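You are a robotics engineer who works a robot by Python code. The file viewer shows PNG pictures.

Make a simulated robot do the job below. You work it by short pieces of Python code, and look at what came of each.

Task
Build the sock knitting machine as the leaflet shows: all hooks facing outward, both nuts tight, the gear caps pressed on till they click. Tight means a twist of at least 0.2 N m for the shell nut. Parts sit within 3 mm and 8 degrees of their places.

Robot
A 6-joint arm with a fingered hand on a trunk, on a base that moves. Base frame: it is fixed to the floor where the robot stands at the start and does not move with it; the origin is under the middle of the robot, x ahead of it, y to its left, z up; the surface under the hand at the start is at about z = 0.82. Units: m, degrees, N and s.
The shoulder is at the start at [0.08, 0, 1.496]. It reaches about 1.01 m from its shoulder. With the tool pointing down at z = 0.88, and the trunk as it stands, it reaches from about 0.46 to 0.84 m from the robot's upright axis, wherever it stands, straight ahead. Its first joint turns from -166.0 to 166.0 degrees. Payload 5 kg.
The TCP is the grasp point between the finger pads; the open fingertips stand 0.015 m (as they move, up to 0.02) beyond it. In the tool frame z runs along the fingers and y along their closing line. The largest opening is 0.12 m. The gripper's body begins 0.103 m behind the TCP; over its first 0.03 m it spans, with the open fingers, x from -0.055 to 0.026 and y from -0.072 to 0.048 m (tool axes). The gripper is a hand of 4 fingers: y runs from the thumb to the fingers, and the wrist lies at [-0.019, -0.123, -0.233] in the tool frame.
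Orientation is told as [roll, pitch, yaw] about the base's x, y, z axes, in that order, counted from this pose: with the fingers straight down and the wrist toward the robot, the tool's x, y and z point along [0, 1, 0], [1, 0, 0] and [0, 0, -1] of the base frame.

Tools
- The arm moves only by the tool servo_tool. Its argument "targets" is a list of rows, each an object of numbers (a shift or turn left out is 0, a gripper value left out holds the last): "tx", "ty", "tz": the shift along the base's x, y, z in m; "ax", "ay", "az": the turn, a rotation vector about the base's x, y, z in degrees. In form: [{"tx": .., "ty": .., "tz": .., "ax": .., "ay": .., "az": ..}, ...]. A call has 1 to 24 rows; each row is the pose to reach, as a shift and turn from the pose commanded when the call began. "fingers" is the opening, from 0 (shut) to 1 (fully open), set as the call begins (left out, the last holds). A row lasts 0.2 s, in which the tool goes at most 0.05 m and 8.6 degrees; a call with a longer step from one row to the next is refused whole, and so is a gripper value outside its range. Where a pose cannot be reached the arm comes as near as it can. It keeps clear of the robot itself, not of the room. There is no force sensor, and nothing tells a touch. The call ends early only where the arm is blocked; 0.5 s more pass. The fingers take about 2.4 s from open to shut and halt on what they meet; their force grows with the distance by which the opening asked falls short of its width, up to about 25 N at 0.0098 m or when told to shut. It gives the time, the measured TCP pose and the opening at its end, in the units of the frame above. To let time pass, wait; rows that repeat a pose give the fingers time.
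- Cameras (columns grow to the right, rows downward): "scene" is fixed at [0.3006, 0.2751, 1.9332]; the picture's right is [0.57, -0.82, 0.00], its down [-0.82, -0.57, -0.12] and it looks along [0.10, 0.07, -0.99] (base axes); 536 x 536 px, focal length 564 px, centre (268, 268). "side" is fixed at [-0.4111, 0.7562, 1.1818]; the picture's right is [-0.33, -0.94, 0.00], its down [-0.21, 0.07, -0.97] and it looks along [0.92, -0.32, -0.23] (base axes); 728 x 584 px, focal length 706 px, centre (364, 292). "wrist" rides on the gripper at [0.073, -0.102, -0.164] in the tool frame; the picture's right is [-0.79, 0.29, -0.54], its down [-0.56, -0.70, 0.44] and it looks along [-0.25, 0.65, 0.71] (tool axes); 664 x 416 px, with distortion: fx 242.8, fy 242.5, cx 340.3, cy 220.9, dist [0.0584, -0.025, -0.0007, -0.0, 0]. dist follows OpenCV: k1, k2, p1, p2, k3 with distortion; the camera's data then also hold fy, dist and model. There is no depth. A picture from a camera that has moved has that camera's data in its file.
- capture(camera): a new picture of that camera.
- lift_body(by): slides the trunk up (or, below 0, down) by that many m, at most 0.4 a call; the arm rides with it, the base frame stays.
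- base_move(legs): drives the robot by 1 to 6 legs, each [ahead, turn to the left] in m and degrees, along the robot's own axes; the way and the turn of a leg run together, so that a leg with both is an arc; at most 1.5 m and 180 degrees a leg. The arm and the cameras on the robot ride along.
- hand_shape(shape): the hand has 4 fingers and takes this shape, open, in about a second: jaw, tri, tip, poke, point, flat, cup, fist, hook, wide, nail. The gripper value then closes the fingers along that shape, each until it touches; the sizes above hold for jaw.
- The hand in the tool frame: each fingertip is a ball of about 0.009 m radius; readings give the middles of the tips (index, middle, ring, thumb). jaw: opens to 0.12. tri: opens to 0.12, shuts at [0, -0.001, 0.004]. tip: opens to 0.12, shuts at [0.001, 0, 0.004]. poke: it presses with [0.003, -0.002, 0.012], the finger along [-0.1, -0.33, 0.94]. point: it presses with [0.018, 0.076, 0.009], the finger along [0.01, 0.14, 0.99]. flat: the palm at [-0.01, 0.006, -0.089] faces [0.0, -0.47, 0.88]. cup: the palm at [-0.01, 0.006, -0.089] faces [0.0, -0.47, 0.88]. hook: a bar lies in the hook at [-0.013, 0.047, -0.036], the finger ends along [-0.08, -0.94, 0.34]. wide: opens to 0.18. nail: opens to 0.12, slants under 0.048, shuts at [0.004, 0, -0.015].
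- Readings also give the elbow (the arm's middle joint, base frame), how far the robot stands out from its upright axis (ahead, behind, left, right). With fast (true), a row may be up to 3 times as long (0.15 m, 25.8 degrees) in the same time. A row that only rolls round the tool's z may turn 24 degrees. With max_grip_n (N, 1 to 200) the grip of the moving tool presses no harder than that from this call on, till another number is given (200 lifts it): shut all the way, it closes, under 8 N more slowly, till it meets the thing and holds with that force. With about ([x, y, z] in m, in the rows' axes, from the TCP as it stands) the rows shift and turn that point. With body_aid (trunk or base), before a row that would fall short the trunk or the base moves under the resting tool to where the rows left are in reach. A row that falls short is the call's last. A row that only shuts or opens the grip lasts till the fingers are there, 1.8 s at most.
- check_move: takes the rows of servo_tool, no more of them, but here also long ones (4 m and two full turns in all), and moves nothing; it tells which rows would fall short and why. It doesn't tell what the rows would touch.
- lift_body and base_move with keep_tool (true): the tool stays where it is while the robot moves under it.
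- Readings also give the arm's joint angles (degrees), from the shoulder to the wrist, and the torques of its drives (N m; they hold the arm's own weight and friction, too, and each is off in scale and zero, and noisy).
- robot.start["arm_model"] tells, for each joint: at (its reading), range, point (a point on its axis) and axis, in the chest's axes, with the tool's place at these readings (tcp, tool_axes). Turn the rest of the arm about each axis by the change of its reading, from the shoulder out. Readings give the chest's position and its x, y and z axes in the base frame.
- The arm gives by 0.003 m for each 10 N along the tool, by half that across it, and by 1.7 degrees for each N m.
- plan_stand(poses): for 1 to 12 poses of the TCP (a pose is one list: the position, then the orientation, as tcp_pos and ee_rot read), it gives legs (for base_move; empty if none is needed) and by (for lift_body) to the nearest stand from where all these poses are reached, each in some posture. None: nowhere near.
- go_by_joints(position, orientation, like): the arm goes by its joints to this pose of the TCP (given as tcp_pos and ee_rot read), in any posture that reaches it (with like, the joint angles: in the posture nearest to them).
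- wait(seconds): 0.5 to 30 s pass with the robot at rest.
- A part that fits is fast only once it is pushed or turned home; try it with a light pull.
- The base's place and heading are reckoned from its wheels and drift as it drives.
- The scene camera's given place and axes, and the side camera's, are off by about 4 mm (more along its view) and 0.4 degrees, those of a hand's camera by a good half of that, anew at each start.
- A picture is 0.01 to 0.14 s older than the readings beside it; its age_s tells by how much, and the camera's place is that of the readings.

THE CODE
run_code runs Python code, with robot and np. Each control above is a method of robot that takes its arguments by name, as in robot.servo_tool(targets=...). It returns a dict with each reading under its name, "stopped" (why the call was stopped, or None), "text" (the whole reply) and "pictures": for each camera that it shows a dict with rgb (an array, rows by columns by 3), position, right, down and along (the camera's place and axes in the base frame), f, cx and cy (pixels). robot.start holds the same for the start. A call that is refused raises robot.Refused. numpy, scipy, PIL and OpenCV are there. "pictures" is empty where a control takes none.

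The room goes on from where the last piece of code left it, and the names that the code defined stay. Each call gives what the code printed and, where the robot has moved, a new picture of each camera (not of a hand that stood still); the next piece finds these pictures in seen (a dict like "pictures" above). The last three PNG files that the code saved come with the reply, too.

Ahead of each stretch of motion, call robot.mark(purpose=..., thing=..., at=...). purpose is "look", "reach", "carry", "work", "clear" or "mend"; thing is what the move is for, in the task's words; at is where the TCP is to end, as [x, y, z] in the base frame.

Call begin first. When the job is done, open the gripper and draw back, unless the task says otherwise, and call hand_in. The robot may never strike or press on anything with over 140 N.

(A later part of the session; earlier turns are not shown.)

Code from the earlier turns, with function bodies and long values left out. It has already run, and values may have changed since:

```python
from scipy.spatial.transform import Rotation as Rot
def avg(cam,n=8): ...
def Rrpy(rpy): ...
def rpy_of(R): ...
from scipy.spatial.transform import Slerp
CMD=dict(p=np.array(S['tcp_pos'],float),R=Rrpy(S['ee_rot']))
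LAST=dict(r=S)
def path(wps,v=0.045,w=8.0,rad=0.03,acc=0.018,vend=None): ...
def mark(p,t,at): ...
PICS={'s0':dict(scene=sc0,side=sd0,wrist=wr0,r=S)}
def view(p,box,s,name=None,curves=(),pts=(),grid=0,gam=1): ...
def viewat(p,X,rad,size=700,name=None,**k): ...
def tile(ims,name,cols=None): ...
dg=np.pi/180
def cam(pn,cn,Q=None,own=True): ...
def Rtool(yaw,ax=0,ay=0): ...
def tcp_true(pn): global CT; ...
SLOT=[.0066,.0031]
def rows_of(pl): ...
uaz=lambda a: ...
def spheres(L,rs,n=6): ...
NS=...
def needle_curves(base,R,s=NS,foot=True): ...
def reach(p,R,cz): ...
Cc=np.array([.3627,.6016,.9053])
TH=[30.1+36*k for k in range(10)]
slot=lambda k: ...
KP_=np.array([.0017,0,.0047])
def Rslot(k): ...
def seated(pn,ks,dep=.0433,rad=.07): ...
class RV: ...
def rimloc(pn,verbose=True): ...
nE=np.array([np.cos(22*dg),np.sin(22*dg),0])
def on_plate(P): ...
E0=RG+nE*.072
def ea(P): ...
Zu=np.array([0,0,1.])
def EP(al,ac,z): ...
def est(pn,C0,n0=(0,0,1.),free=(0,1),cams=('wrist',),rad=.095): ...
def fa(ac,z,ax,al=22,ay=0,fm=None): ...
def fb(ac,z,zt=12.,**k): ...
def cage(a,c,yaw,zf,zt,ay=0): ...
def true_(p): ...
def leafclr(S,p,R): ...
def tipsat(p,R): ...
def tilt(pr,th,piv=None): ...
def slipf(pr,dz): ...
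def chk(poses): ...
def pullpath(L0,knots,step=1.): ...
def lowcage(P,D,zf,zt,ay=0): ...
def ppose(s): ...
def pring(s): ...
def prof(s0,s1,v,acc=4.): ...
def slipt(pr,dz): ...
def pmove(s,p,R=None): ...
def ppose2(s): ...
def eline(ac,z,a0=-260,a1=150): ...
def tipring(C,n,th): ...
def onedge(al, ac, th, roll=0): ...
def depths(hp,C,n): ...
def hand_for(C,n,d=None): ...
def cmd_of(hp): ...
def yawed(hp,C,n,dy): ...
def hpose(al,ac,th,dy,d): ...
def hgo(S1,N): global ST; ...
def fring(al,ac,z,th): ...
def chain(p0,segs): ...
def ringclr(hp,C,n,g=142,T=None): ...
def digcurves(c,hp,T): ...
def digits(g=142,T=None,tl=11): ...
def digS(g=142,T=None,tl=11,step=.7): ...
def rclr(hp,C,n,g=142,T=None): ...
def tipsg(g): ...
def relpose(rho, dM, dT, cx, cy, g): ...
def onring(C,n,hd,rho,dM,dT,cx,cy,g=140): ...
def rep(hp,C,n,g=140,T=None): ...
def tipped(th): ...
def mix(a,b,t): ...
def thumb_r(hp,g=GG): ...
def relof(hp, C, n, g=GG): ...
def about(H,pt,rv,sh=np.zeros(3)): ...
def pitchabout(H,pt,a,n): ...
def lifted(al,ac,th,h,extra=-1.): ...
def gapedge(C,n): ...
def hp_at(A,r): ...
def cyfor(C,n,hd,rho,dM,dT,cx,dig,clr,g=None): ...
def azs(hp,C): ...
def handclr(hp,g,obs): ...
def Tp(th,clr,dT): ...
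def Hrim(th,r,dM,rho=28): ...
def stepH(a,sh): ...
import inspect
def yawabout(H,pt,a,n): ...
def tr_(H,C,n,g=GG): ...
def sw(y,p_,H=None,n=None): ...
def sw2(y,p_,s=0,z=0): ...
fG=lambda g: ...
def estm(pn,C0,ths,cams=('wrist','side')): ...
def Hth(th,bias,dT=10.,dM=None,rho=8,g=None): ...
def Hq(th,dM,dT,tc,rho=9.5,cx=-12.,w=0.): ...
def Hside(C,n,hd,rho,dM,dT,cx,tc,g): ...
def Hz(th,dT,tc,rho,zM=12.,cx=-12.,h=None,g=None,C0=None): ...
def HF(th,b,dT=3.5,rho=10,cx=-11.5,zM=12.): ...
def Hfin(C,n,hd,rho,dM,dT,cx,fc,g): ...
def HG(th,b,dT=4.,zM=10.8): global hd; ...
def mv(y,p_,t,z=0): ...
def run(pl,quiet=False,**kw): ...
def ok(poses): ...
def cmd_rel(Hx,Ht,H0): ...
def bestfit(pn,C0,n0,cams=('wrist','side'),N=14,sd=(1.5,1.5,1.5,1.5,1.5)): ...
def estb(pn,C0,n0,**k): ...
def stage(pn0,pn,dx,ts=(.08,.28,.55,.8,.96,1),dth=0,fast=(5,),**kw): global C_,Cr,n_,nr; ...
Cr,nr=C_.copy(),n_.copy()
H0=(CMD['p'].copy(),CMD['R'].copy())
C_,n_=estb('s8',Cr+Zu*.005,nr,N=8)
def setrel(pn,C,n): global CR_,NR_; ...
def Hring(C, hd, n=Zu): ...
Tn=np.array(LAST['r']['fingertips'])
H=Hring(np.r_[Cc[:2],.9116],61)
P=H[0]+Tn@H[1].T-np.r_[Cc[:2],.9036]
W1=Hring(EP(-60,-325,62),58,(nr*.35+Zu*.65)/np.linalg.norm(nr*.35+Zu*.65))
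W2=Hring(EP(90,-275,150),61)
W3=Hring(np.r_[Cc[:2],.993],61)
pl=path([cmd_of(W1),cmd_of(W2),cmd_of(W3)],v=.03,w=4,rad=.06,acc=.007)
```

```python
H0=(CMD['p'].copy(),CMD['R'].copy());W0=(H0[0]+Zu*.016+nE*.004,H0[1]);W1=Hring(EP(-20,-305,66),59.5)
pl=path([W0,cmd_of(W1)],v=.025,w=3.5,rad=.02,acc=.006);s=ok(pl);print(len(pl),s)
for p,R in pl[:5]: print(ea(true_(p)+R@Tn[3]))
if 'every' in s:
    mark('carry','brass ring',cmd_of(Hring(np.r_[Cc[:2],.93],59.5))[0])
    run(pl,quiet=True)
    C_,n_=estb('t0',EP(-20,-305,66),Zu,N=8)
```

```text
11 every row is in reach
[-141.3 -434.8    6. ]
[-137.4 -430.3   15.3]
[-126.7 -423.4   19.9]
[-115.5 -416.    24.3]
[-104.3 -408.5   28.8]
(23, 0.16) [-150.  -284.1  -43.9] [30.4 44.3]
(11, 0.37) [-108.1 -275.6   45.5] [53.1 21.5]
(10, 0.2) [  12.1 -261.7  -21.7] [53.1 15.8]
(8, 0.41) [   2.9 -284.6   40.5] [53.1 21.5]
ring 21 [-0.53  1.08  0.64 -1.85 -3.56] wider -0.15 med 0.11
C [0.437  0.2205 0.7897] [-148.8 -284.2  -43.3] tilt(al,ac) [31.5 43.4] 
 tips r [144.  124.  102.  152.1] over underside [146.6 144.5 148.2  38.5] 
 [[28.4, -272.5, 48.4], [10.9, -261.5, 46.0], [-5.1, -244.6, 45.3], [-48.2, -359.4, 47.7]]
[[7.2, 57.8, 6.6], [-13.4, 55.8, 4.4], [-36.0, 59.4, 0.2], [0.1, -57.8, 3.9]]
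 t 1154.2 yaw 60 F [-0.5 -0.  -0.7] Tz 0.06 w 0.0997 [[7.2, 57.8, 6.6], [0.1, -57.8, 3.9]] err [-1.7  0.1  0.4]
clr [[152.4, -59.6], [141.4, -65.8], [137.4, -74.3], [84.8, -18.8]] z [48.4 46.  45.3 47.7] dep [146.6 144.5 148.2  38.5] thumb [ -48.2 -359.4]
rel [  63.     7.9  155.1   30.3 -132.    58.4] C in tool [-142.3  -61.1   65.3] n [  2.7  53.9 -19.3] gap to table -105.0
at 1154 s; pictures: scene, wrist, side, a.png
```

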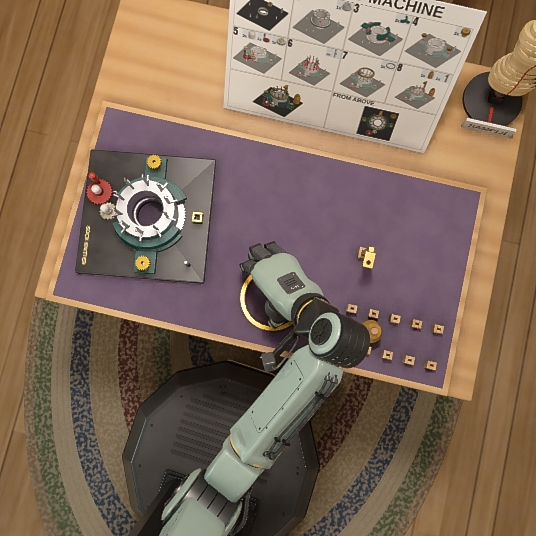

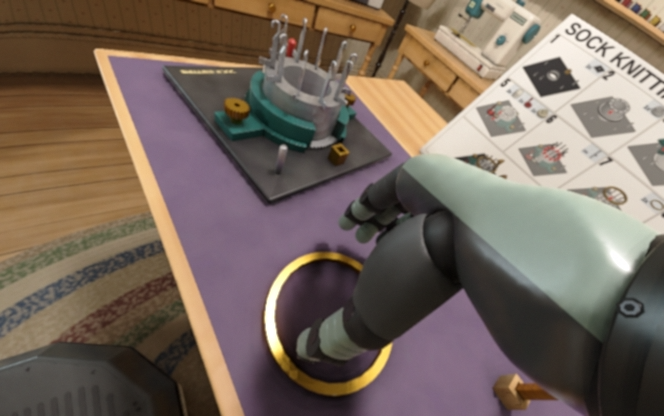

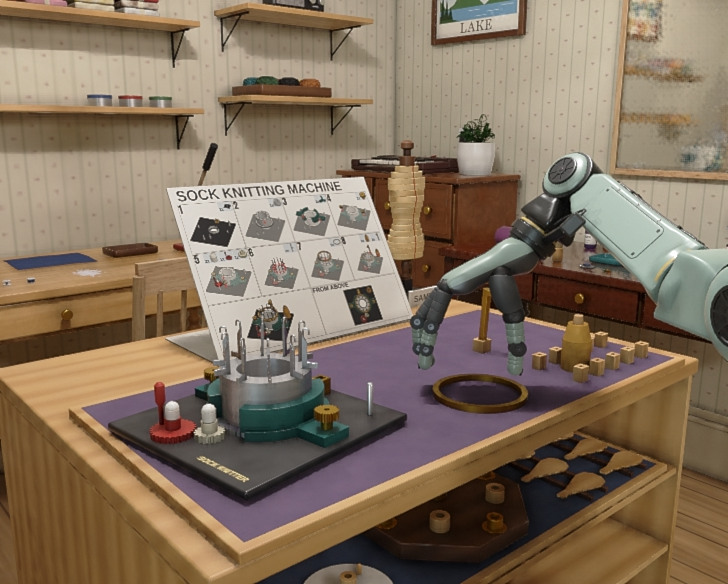

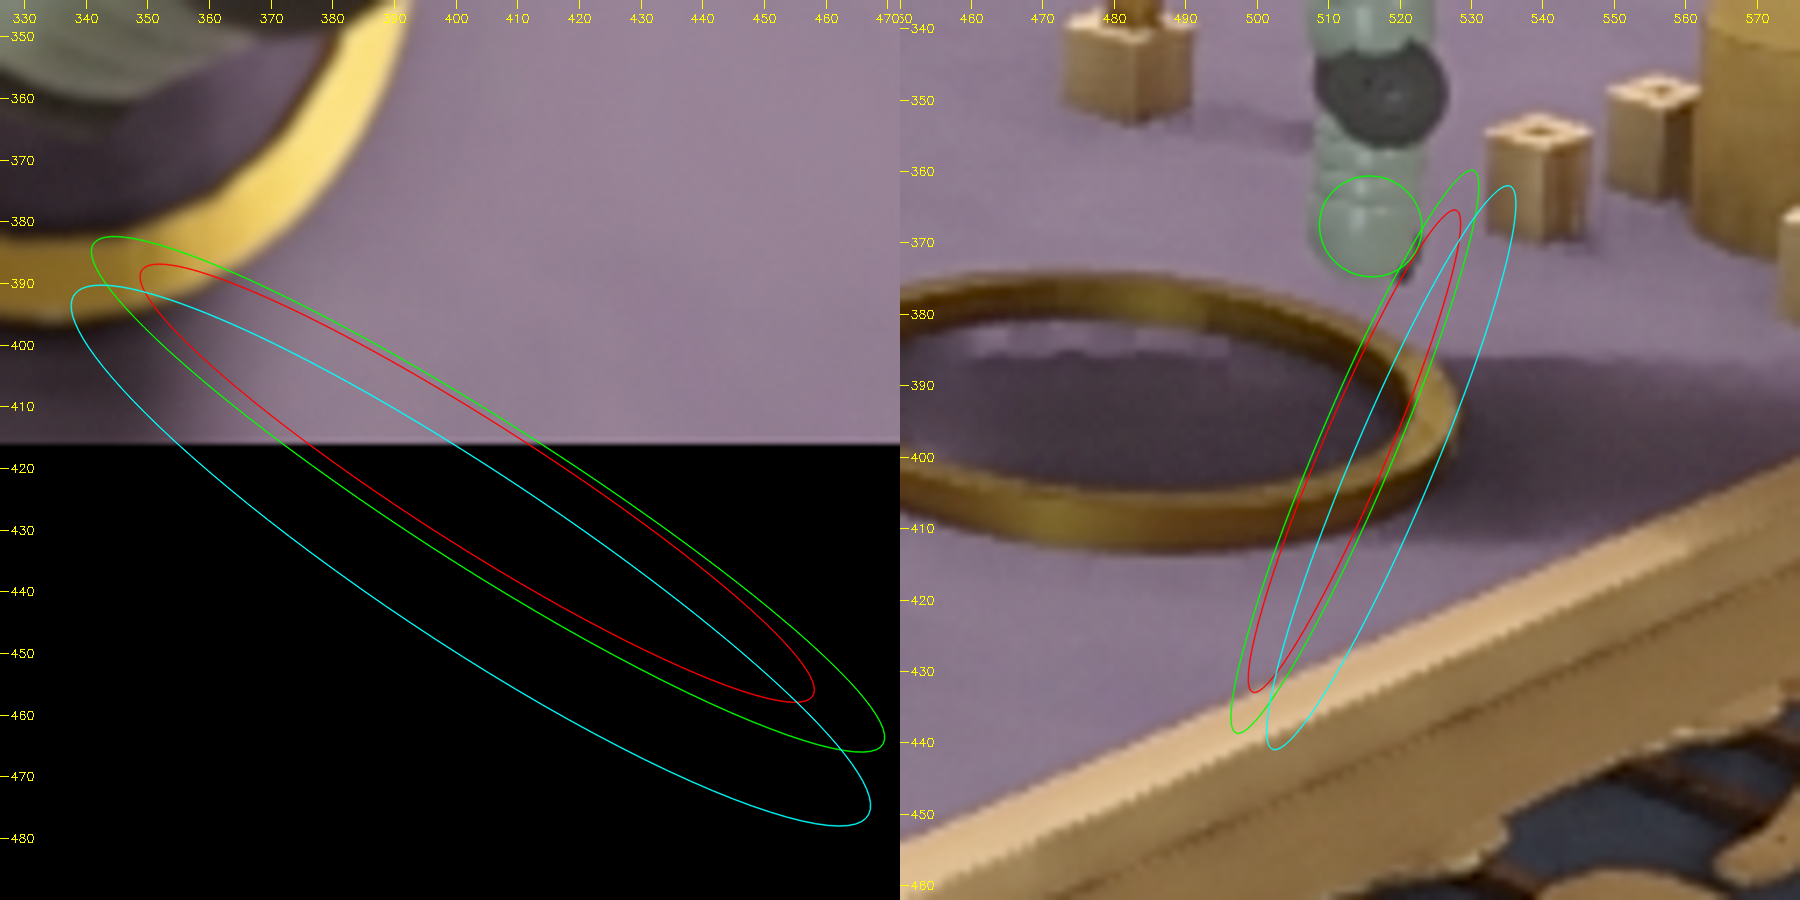

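```python
C_,n_=bestfit('t0',EP(-35,-335,8),Zu,N=16,sd=(6,6,.3,.3,.3))
print(NS);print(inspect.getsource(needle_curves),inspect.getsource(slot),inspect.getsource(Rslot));print(SLOT)
ks=list(PICS.keys());i0=ks.index('tu0')
for k in ks[i0-34:i0]:
    r=PICS[k]['r'];print(k,r['time_s'],r.get('shape'),np.round(r['ee_rot'],0),ea(np.array(r['tcp_pos'])),r['grip_width'],np.round(np.array(r['fingertips'])*1e3).astype(int).tolist())
d={c:avg(c,6) for c in ('side','wrist')}
tile([viewat(cam('t0','side') if 0 else {**cam('t0','side'),'rgb':d['side']['rgb']},Cc+[0,0,.01],.085,950,gam=.75,grid=10),viewat({**cam('t0','wrist'),'rgb':d['wrist']['rgb']},Cc+[0,0,.01],.085,950,gam=.75,grid=10)],'a.png')
```

```text
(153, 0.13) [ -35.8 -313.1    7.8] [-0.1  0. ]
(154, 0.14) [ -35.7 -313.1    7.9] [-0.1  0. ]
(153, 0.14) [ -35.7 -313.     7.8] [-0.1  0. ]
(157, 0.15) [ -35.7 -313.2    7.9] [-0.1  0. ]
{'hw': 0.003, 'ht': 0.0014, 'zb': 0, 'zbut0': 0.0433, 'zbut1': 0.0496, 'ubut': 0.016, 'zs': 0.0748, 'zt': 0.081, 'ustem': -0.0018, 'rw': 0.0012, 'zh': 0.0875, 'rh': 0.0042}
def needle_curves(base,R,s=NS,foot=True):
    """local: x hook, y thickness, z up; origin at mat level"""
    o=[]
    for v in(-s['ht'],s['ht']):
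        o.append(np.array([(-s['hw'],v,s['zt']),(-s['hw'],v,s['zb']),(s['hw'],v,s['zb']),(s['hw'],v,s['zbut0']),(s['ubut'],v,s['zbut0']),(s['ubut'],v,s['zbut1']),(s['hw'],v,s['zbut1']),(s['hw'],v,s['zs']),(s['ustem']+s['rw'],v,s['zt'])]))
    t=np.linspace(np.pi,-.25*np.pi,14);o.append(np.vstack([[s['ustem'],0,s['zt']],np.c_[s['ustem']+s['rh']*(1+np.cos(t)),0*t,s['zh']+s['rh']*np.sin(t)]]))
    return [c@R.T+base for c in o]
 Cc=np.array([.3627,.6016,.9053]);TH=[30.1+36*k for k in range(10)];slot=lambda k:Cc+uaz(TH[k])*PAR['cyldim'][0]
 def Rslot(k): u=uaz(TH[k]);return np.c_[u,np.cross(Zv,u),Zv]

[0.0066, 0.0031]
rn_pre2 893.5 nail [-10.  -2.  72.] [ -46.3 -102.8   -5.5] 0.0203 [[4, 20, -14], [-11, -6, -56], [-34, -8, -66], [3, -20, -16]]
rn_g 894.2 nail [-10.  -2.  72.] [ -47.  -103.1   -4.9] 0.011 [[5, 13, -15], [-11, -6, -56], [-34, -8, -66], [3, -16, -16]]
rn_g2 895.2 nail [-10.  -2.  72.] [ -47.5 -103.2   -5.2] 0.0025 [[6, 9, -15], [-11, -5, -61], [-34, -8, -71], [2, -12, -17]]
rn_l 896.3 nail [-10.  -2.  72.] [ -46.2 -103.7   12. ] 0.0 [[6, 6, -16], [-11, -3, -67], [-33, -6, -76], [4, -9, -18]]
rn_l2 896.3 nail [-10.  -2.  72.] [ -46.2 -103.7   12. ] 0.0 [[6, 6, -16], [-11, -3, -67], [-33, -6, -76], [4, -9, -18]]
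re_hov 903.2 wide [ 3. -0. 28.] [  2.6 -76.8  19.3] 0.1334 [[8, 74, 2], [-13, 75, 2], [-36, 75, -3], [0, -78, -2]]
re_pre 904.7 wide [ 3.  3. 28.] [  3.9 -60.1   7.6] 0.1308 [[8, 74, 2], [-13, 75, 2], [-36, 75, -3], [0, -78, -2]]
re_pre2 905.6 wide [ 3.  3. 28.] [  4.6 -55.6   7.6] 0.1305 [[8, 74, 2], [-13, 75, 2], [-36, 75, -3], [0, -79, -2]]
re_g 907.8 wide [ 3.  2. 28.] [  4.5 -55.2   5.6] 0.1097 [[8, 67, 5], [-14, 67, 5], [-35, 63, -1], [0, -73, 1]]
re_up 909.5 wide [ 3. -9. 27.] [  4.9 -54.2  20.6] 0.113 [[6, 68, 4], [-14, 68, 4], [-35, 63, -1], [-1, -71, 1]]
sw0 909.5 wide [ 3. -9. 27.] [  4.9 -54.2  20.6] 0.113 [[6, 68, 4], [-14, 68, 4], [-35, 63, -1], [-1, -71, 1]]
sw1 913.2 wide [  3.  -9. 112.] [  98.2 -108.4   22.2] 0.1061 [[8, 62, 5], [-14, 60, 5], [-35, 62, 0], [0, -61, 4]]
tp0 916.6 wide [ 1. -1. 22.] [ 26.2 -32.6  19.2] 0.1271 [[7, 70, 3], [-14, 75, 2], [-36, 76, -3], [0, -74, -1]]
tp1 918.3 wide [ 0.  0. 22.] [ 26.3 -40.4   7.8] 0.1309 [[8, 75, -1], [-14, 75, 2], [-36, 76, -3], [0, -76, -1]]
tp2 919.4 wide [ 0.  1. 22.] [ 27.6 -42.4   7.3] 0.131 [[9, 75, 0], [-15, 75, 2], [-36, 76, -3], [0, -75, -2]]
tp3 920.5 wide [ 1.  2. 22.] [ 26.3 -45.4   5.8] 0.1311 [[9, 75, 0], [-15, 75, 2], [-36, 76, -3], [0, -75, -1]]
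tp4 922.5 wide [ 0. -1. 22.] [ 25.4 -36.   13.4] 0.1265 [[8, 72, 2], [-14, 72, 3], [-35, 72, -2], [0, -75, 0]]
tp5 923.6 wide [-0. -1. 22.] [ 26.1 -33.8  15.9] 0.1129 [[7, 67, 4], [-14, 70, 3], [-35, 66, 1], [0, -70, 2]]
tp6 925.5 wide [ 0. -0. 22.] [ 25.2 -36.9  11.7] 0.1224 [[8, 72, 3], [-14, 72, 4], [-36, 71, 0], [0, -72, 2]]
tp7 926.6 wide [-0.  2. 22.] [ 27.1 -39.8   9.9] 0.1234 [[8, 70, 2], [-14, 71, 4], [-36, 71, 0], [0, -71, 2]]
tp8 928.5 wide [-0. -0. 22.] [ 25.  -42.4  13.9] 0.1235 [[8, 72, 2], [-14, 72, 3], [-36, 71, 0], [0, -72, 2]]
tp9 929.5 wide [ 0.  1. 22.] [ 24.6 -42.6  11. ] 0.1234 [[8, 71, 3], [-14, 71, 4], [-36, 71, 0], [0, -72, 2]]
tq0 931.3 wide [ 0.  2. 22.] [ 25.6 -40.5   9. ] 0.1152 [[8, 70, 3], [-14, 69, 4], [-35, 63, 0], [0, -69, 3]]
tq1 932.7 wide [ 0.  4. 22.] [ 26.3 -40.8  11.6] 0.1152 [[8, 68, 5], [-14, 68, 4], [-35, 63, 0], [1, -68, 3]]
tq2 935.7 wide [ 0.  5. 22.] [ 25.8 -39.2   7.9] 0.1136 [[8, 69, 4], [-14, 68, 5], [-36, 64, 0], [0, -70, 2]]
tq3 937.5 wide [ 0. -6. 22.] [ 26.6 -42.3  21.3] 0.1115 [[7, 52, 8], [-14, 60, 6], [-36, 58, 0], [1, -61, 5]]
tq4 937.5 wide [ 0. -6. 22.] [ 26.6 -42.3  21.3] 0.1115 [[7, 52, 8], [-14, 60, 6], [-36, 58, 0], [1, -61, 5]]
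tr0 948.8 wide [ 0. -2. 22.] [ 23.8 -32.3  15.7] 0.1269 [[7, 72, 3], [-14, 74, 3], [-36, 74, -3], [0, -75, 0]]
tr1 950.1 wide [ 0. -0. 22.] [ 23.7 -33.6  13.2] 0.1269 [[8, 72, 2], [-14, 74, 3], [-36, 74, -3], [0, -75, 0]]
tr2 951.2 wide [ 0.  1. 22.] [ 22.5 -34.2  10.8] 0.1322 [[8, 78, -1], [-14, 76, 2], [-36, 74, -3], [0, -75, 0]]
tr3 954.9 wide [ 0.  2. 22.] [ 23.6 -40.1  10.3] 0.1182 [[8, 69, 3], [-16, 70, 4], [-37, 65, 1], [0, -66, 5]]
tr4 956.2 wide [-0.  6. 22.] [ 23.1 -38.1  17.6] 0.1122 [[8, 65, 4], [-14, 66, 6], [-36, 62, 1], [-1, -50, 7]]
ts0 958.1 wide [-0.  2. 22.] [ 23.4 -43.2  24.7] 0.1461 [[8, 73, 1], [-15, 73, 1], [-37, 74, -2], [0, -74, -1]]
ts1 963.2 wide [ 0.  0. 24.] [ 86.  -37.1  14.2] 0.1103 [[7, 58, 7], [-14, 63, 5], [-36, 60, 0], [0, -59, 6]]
at 1154 s; pictures: a.png
```

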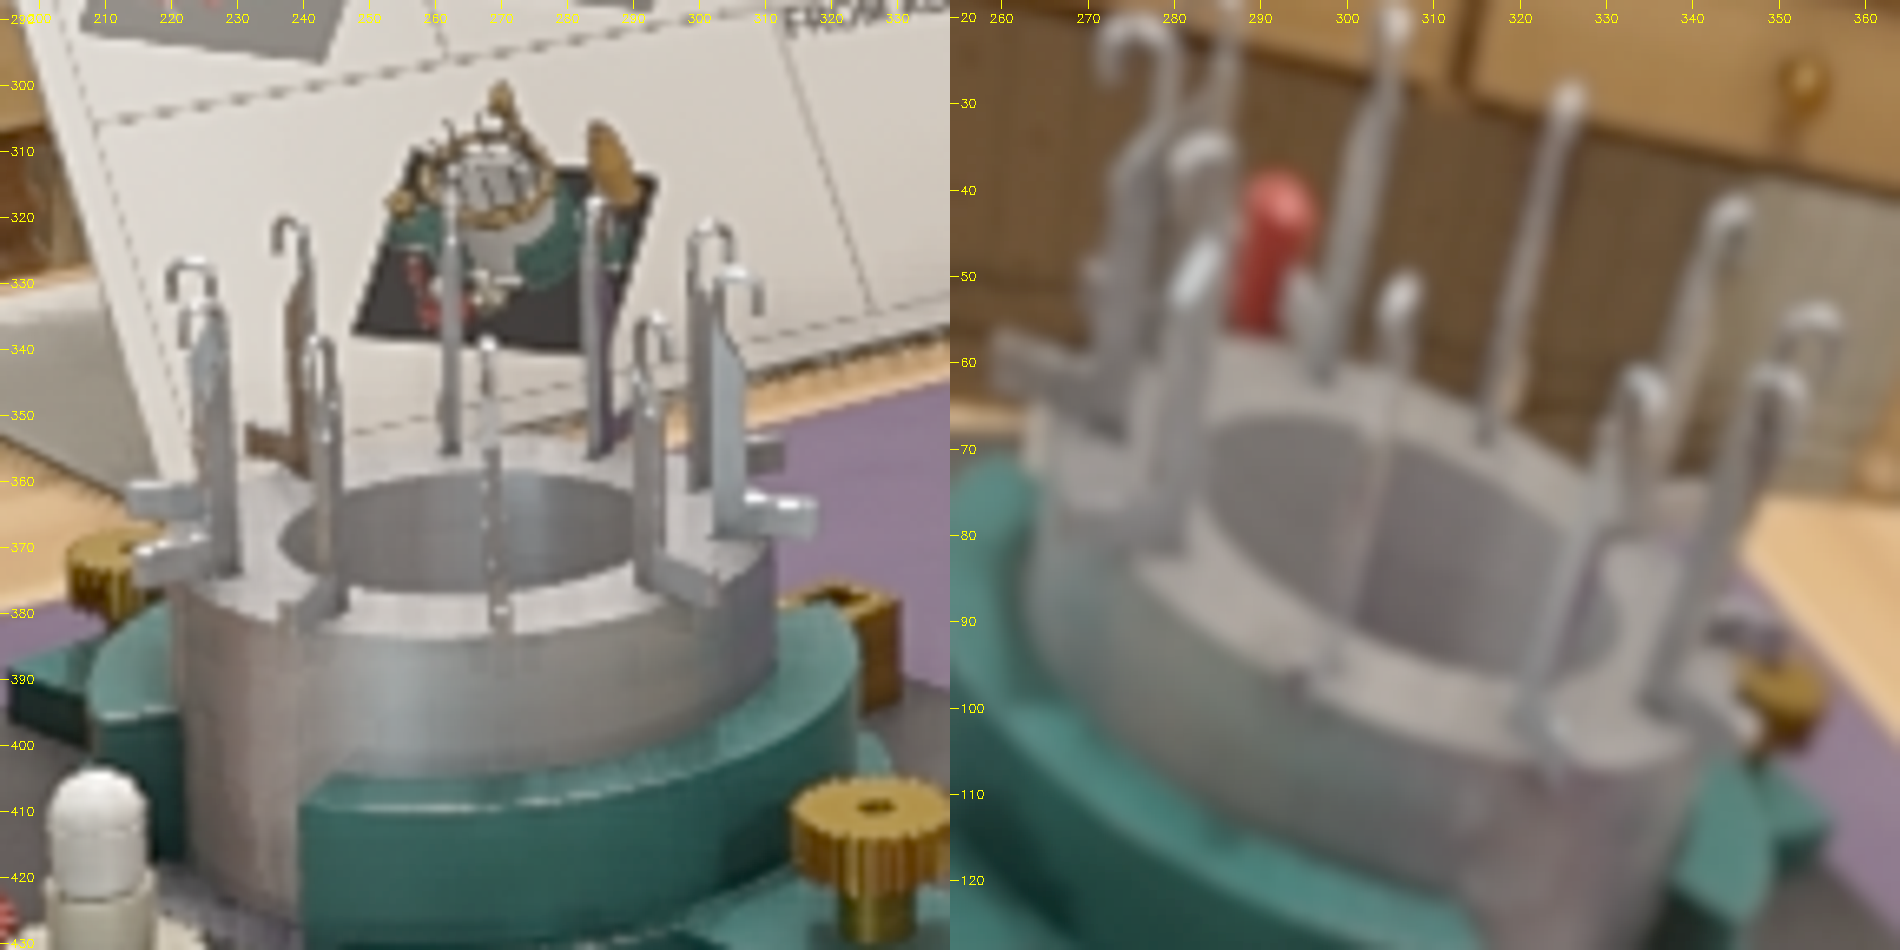

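```python
import inspect
for k,d in PICS.items():
    r=d['r'];ft=(np.array(r['fingertips'])-r['tcp_pos'])@Rrpy(r['ee_rot'])*1e3 if np.abs(np.array(r['fingertips'])).max()>.3 else np.array(r['fingertips'])*1e3
    if ft[0][2]<-6 and ft[1][2]<-30 and abs(ft[0][1])<40: print(k,r.get('hand_shape'),r['grip_width'],np.round(ft).tolist(),np.round(r['ee_rot']))
print(LAST['r']['text'])
```

```text
cB2_pre None 0.038 [[4.0, 27.0, -15.0], [-13.0, -4.0, -56.0], [-34.0, -8.0, -66.0], [2.0, -29.0, -16.0]] [ 28.   0. -42.]
cB2_pre2 None 0.038 [[4.0, 27.0, -15.0], [-13.0, -4.0, -56.0], [-34.0, -8.0, -66.0], [2.0, -29.0, -16.0]] [ 28.   0. -42.]
cB2_g0 None 0.0249 [[4.0, 22.0, -15.0], [-12.0, -4.0, -55.0], [-34.0, -9.0, -65.0], [4.0, -22.0, -16.0]] [ 24.   0. -42.]
cB2_g1 None 0.0249 [[4.0, 22.0, -15.0], [-12.0, -4.0, -55.0], [-34.0, -9.0, -65.0], [4.0, -22.0, -16.0]] [ 24.   0. -42.]
cB2_g2 None 0.0167 [[6.0, 15.0, -15.0], [-12.0, -4.0, -55.0], [-34.0, -9.0, -65.0], [3.0, -18.0, -17.0]] [ 24.   0. -42.]
cB2_l0 None 0.0084 [[4.0, 12.0, -13.0], [-11.0, -4.0, -63.0], [-33.0, -8.0, -72.0], [3.0, -17.0, -17.0]] [ 24.   0. -42.]
cB2_l1 None 0.0084 [[4.0, 12.0, -13.0], [-11.0, -4.0, -63.0], [-33.0, -8.0, -72.0], [3.0, -17.0, -17.0]] [ 24.   0. -42.]
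cB2_l2 None 0.0084 [[4.0, 12.0, -13.0], [-10.0, -4.0, -63.0], [-33.0, -8.0, -72.0], [3.0, -17.0, -17.0]] [ 24.   0. -42.]
cB2_over None 0.0081 [[5.0, 11.0, -15.0], [-11.0, -4.0, -64.0], [-33.0, -6.0, -73.0], [3.0, -17.0, -17.0]] [-62.  -8.  48.]
cB2_o2 None 0.0075 [[5.0, 12.0, -14.0], [-11.0, -4.0, -62.0], [-33.0, -7.0, -73.0], [3.0, -17.0, -17.0]] [-62.  -8.  48.]
cB2_o3 None 0.0075 [[5.0, 12.0, -14.0], [-11.0, -4.0, -62.0], [-33.0, -7.0, -73.0], [3.0, -17.0, -17.0]] [-62.  -8.  48.]
cB2_o4 None 0.008 [[5.0, 11.0, -15.0], [-11.0, -4.0, -62.0], [-33.0, -6.0, -71.0], [3.0, -17.0, -16.0]] [-62.  -8.  48.]
cB2_o5 None 0.0197 [[4.0, 19.0, -13.0], [-12.0, -4.0, -57.0], [-33.0, -8.0, -66.0], [3.0, -20.0, -16.0]] [-62.  -8.  48.]
cB2_o6 None 0.0195 [[4.0, 19.0, -13.0], [-11.0, -5.0, -56.0], [-33.0, -8.0, -66.0], [3.0, -20.0, -16.0]] [-62.  -8.  48.]
rec1 None 0.0154 [[4.0, 18.0, -16.0], [-11.0, -4.0, -55.0], [-33.0, -9.0, -66.0], [3.0, -17.0, -16.0]] [ 0. -4. 40.]
rec2 None 0.0154 [[4.0, 18.0, -16.0], [-11.0, -4.0, -55.0], [-33.0, -9.0, -66.0], [3.0, -17.0, -16.0]] [ 0. -4. 40.]
rec3 None 0.0004 [[4.0, 8.0, -15.0], [-11.0, -4.0, -61.0], [-33.0, -8.0, -71.0], [3.0, -12.0, -16.0]] [ 0. -4. 40.]
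rec4 None 0.0004 [[4.0, 8.0, -15.0], [-11.0, -4.0, -66.0], [-33.0, -7.0, -76.0], [3.0, -12.0, -16.0]] [ 0. -4. 40.]
rec5 None 0.0003 [[4.0, 8.0, -15.0], [-11.0, -4.0, -66.0], [-33.0, -7.0, -76.0], [3.0, -12.0, -16.0]] [ 0. -4. 40.]
rec6 None 0.0001 [[5.0, 8.0, -15.0], [-11.0, -4.0, -69.0], [-32.0, -5.0, -77.0], [4.0, -11.0, -16.0]] [ 0. -4. 40.]
rec7 None 0.0001 [[5.0, 8.0, -15.0], [-11.0, -4.0, -69.0], [-32.0, -4.0, -78.0], [4.0, -11.0, -16.0]] [ 0. -4. 40.]
rec8 None 0.0001 [[5.0, 8.0, -15.0], [-11.0, -4.0, -69.0], [-32.0, -4.0, -78.0], [4.0, -11.0, -16.0]] [-36.  -3.  56.]
rec9 None 0.0001 [[5.0, 8.0, -15.0], [-11.0, -4.0, -69.0], [-32.0, -4.0, -78.0], [4.0, -11.0, -16.0]] [-51.  -4.  57.]
rec10 None 0.0001 [[5.0, 8.0, -15.0], [-11.0, -4.0, -69.0], [-32.0, -4.0, -78.0], [4.0, -11.0, -16.0]] [-68.  -6.  58.]
rn_hov None 0.0201 [[4.0, 20.0, -14.0], [-11.0, -6.0, -56.0], [-34.0, -8.0, -66.0], [3.0, -20.0, -16.0]] [-10.  -2.  72.]
rn_pre None 0.0201 [[4.0, 20.0, -14.0], [-11.0, -6.0, -56.0], [-34.0, -8.0, -66.0], [3.0, -20.0, -16.0]] [-10.  -2.  72.]
rn_pre2 None 0.0203 [[4.0, 20.0, -14.0], [-11.0, -6.0, -56.0], [-34.0, -8.0, -66.0], [3.0, -20.0, -16.0]] [-10.  -2.  72.]
rn_g None 0.011 [[5.0, 13.0, -15.0], [-11.0, -6.0, -56.0], [-34.0, -8.0, -66.0], [3.0, -16.0, -16.0]] [-10.  -2.  72.]
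rn_g2 None 0.0025 [[6.0, 9.0, -15.0], [-11.0, -5.0, -61.0], [-34.0, -8.0, -71.0], [2.0, -12.0, -17.0]] [-10.  -2.  72.]
rn_l None 0.0 [[6.0, 6.0, -16.0], [-11.0, -3.0, -67.0], [-33.0, -6.0, -76.0], [4.0, -9.0, -18.0]] [-10.  -2.  72.]
rn_l2 None 0.0 [[6.0, 6.0, -16.0], [-11.0, -3.0, -67.0], [-33.0, -6.0, -76.0], [4.0, -9.0, -18.0]] [-10.  -2.  72.]
time_s: 1154.2
tcp_pos: [0.3598, 0.3354, 0.8851]
ee_rot: [12.6, -0.9, 59.6]
grip_width: 0.0997
shape: wide
fingertips: [[0.0072, 0.0578, 0.0066], [-0.0134, 0.0558, 0.0044], [-0.036, 0.0594, 0.0002], [0.0001, -0.0578, 0.0039]]
joint angles: [20.4, -1.6, 0.0, 112.2, 39.2, -98.8, -48.1]
joint torques: [0.26, 10.51, 0.42, 9.76, 1.57, 0.49, 0.12]
elbow: [0.028, 0.2091, 1.0227]
joints allow a turn about the tool's z of: [110.0, -30.0]
trunk travel left (down, up): [-0.71, 0.13]
robot x, y, heading: [-0.0808, 0.1861, 17.5]
stands out: [0.562, 0.296, 0.338, 0.338]
chest position: [-0.0791, 0.1863, 1.4311]
chest axes: [[0.9542, 0.2991, -0.0001], [-0.2991, 0.9542, 0.0], [0.0001, 0.0, 1.0]]
at 1154 s; pictures: none, as the robot has not moved
```

```python
ims=[]
for pn in ['rn_pre','rn_l2']:
    p,R=tcp_true(pn)
    ims.append(viewat(cam(pn,'wrist'),p+R@np.array([0,0,-.03]),.07,650,gam=.75))
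    ims.append(viewat(cam(pn,'side'),p+R@np.array([0,0,-.04]),.09,650,gam=.75))
tile(ims,'a.png',2)
d=PICS['t0']
tile([view(d['side'],(0,0,728,584),1.3,gam=.8),view(d['scene'],(0,0,536,536),1.4,gam=.8)],'b.png')
tile([view(d['wrist'],(0,0,664,416),2.2,gam=.8)],'c.png')
```

```text
at 1154 s; pictures: a.png, b.png, c.png
```

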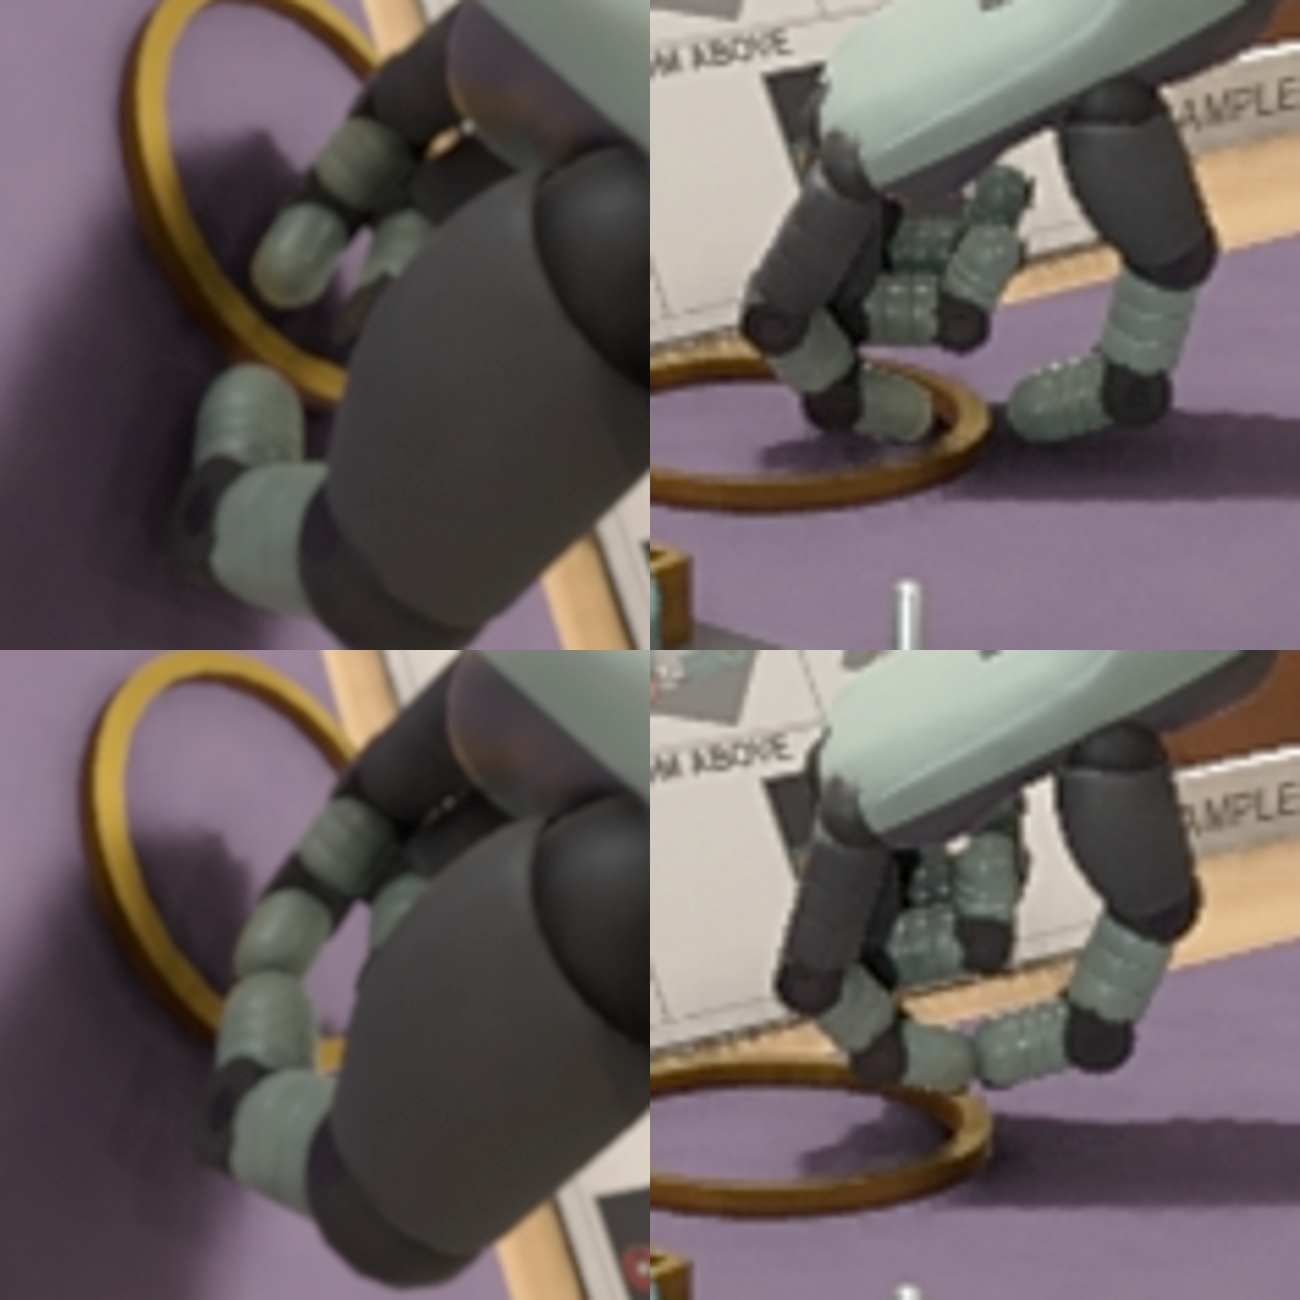

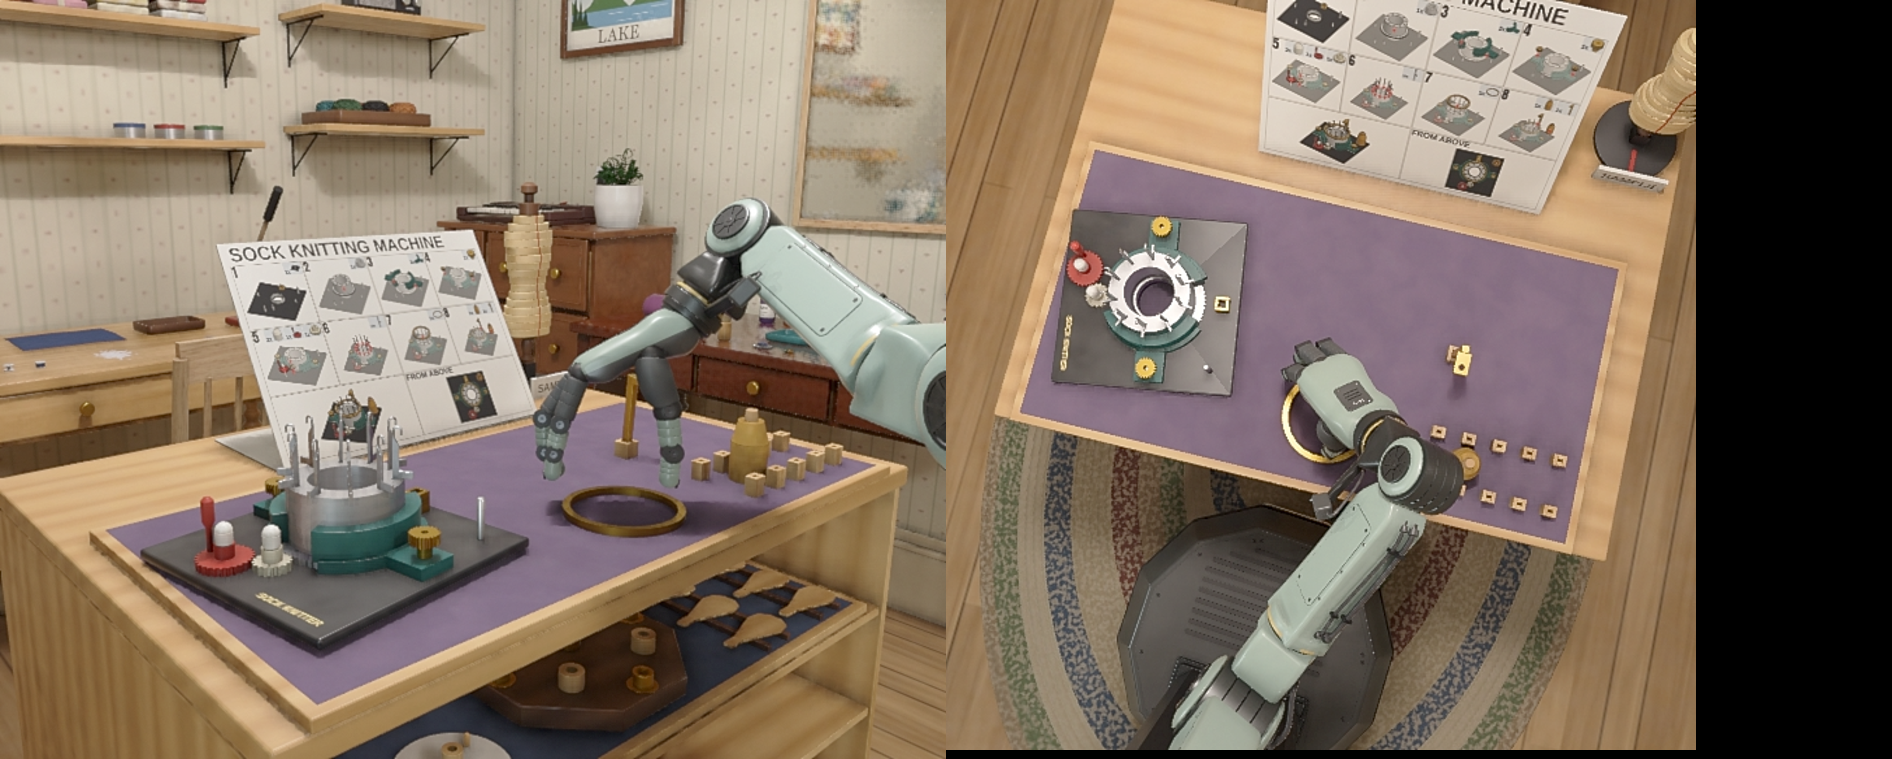

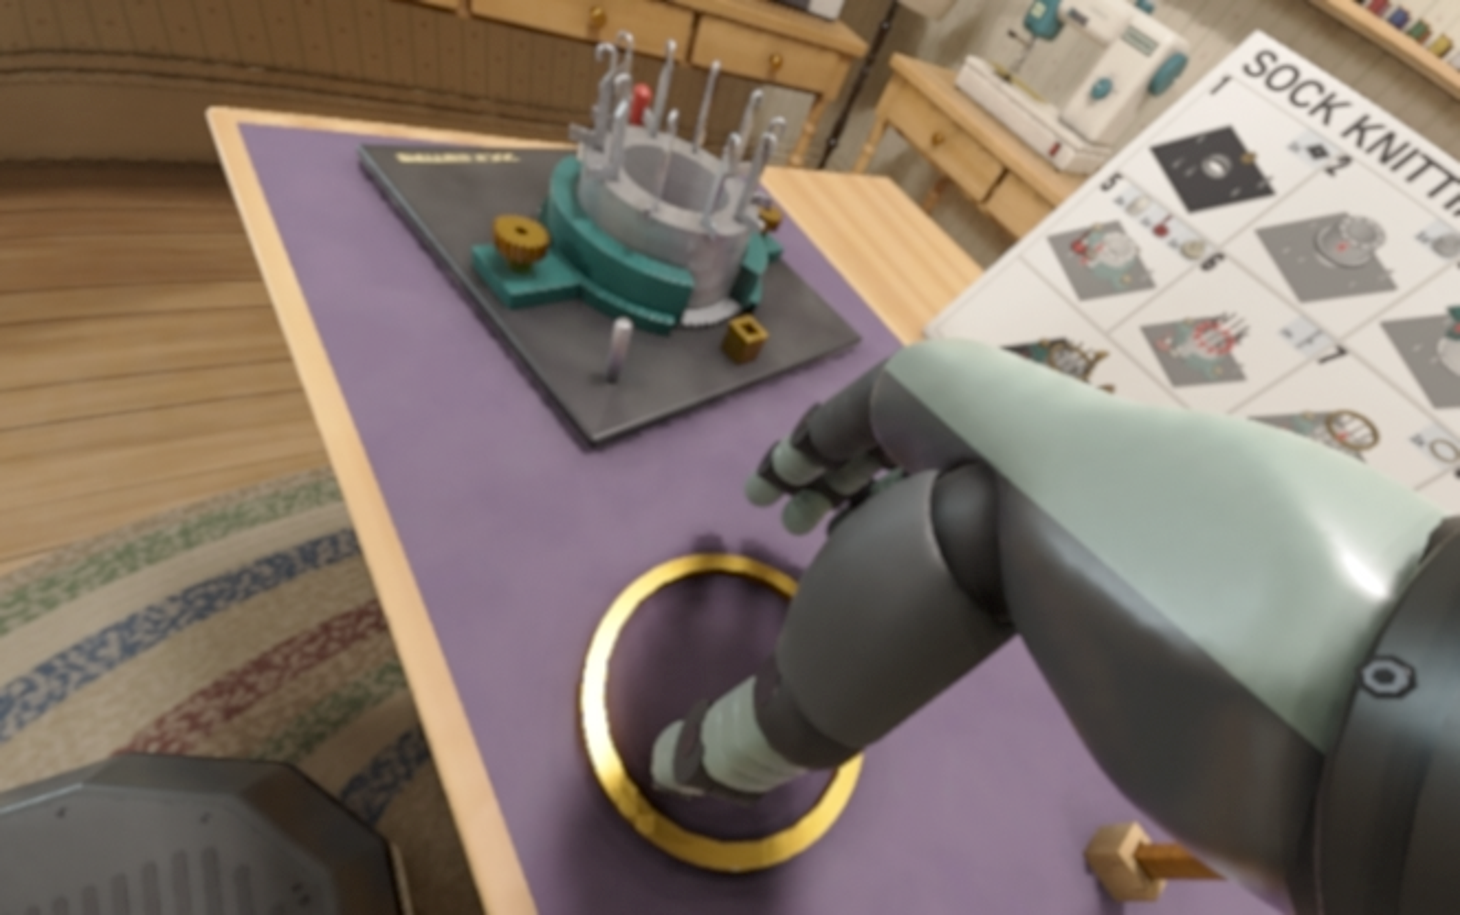

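```python
def dense(H0,H1,n=12):
    sl=Slerp([0,1],Rot.from_matrix([H0[1],H1[1]]));return [(H0[0]+(H1[0]-H0[0])*t,sl(t).as_matrix()) for t in np.linspace(0,1,n+1)[1:]]
H0=(CMD['p'].copy(),CMD['R'].copy())
for al in (-100,-60,-20):
  for ax in (0,-10):
    o=[]
    for yaw in (30,38,46,54,62,70):
        R=Rtool(yaw,ax,0);p=EP(al,-455,-12)-R@KP_
        t=robot.check_move(targets=rows_of(dense(H0,(p,R))))['text']
        o.append('ok' if 'very row' in t else 'x')
    print(al,ax,o)
print(t)
```

```text
-100 0 ['x', 'x', 'x', 'x', 'ok', 'ok']
-100 -10 ['x', 'x', 'x', 'ok', 'ok', 'ok']
-60 0 ['x', 'x', 'x', 'x', 'x', 'x']
-60 -10 ['x', 'x', 'x', 'x', 'x', 'ok']
-20 0 ['x', 'x', 'x', 'x', 'x', 'x']
-20 -10 ['x', 'x', 'x', 'x', 'x', 'x']
would fall short: row 9, 10, 11, 12 (row 9: the arm would meet the robot's body; short by 0.015 m and 2.0 degrees; the last pose is in reach with the trunk moved by -0.15 m; with body_aid the robot looks for a place from which the rows are in reach)
fingertips at the last pose, as now bent (base frame): [[0.246, 0.332, 0.83], [0.265, 0.321, 0.83], [0.287, 0.317, 0.836], [0.214, 0.222, 0.811]]
at 1154 s; pictures: scene, wrist, side
```

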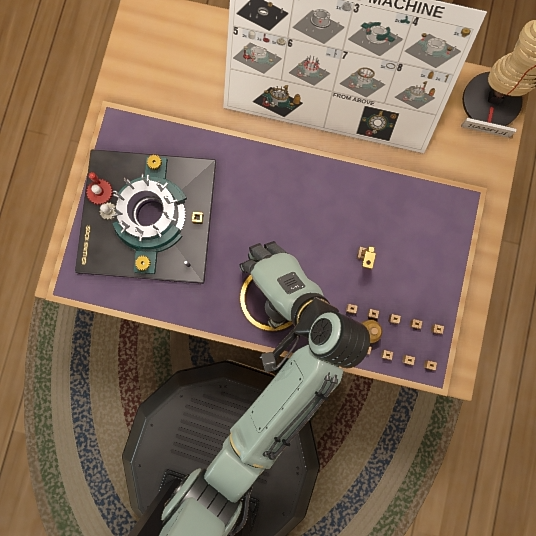

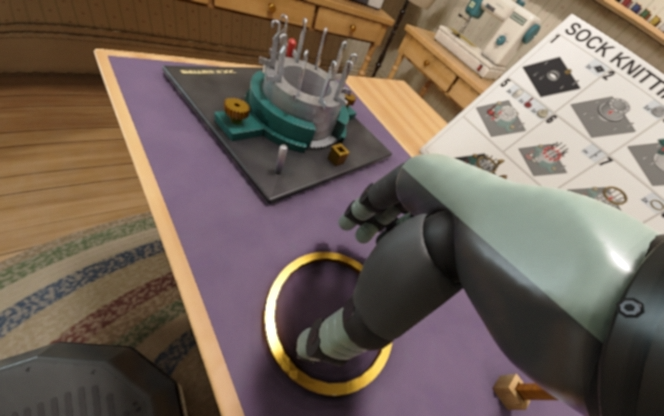

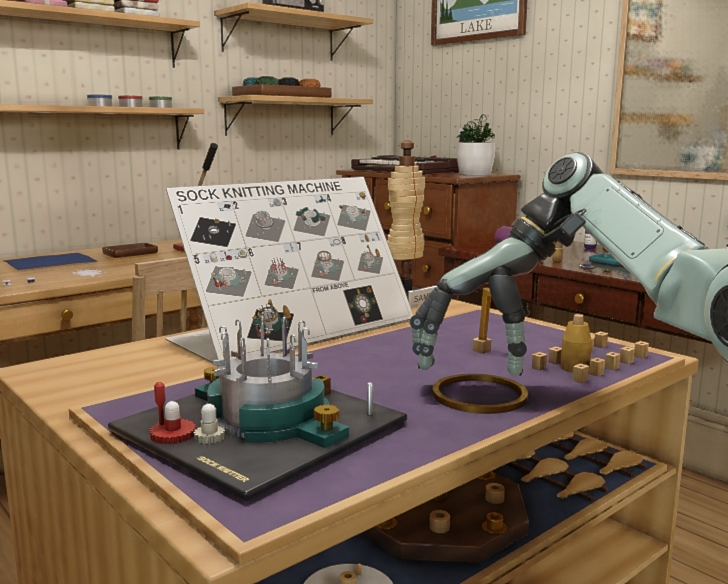

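```python
def KI(g): return np.array([.0015,g/2e3,.0047])
def tabclr(S,H):
    X=H[0]+S[:,:3]@H[1].T;ac=(X-E0)@nE*1e3+419;z=(X[:,2]-.833)*1e3
    d=np.where(ac>0,z,np.where(z<0,-ac,np.hypot(ac,z)))-S[:,3]*1e3;return round(d.min(),1)
def tipS(g):
    h=g/2
    I=[(1.5,h,4.7),(2.5,h+11,-10),(3,41+(h-10)*.55,-34),(8,40,-85)];Tb=[(.5,-h-1,3.5),(3.5,-h-12,-18),(4.5,-38-(h-11)*.55,-58),(3,-33,-100)]
    M=[(-12,-4,-56),(-12,4,-35),(-12,34,-32),(-12,40,-88)];G=[(-33.5,-8,-66),(-33.5,-1,-48),(-33.5,32,-44),(-35,38,-90)]
    return [spheres(np.array(L)*1e-3,np.array(r)*1e-3) for L,r in((I,[8.7,9.3,10.5,11]),(Tb,[10,11.5,14,20]),(M,[9,10,10.5,11]),(G,[9,10,10.5,11]))]
def HI(P,yaw,ax,g=34,ay=0):
    R=Rtool(yaw,ax,ay);return (np.array(P)-R@KI(g),R)
def okp(pl):
    n=len(pl);idx=np.unique(np.round(np.linspace(0,n-1,min(n,24))).astype(int));t=robot.check_move(targets=rows_of([pl[i] for i in idx]))['text'];return 'ok' if 'very row' in t else t[:170]
print(ea(C_))
for yaw in (48,52,56):
  u=uaz(yaw);cs=u@nE
  for axe in (-10,-15):
    P0=C_-u*.0445;P0[2]=.833+.0105
    dist=(-313.1+419-23)/cs*1e-3
    P2=P0-u*dist;P2[2]=.833-.006
    s1=((ea(P0)[1]+419)-(34*cs-9))/cs*1e-3;P1=P0-u*s1
    Pm=P0-u*((ea(P0)[1]+419+5)/cs*1e-3)
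    W=[HI(P0+Zu*.02,yaw,0),HI(P0,yaw,0),HI(P1,yaw,0),HI(Pm,yaw,axe*.75),HI(P2,yaw,axe)]
    pl=path(W,v=.012)
    print(yaw,axe,ea(P2),[ (tabclr(tipS(34)[0],H),tabclr(tipS(34)[1],H)) for H in W[1:]],okp(pl))
```

```text
[ -35.8 -313.1    7.8]
48 -10 [ -95.7 -435.9   -6. ] [(np.float64(1.8), np.float64(1.7)), (np.float64(1.8), np.float64(5.1)), (np.float64(3.0), np.float64(26.6)), (np.float64(4.2), np.float64(37.7))] would fall short: row 10, 11, 12, 13, 14, 15, 16, 17 (row 10: the arm would meet the robot's body; short by 0.008 m and 0.0 degrees; another posture of the arm reaches th
48 -15 [ -95.7 -435.9   -6. ] [(np.float64(1.8), np.float64(1.7)), (np.float64(1.8), np.float64(5.1)), (np.float64(3.0), np.float64(26.0)), (np.float64(5.1), np.float64(37.2))] would fall short: row 10, 11, 12, 13, 14, 15, 16, 17 (row 10: the arm would meet the robot's body; short by 0.01 m and 0.0 degrees; another posture of the arm reaches the
52 -10 [-105.9 -434.5   -6. ] [(np.float64(1.8), np.float64(1.7)), (np.float64(1.8), np.float64(5.0)), (np.float64(2.9), np.float64(25.4)), (np.float64(3.1), np.float64(35.0))] ok
52 -15 [-105.9 -434.5   -6. ] [(np.float64(1.8), np.float64(1.7)), (np.float64(1.8), np.float64(5.0)), (np.float64(2.9), np.float64(24.8)), (np.float64(3.9), np.float64(34.5))] ok
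56 -10 [-116.6 -432.8   -6. ] [(np.float64(1.8), np.float64(1.7)), (np.float64(1.8), np.float64(5.0)), (np.float64(2.9), np.float64(24.1)), (np.float64(1.7), np.float64(32.0))] ok
56 -15 [-116.6 -432.8   -6. ] [(np.float64(1.8), np.float64(1.7)), (np.float64(1.8), np.float64(5.0)), (np.float64(2.9), np.float64(23.5)), (np.float64(2.5), np.float64(31.6))] ok
at 1154 s; pictures: scene, wrist, side
```

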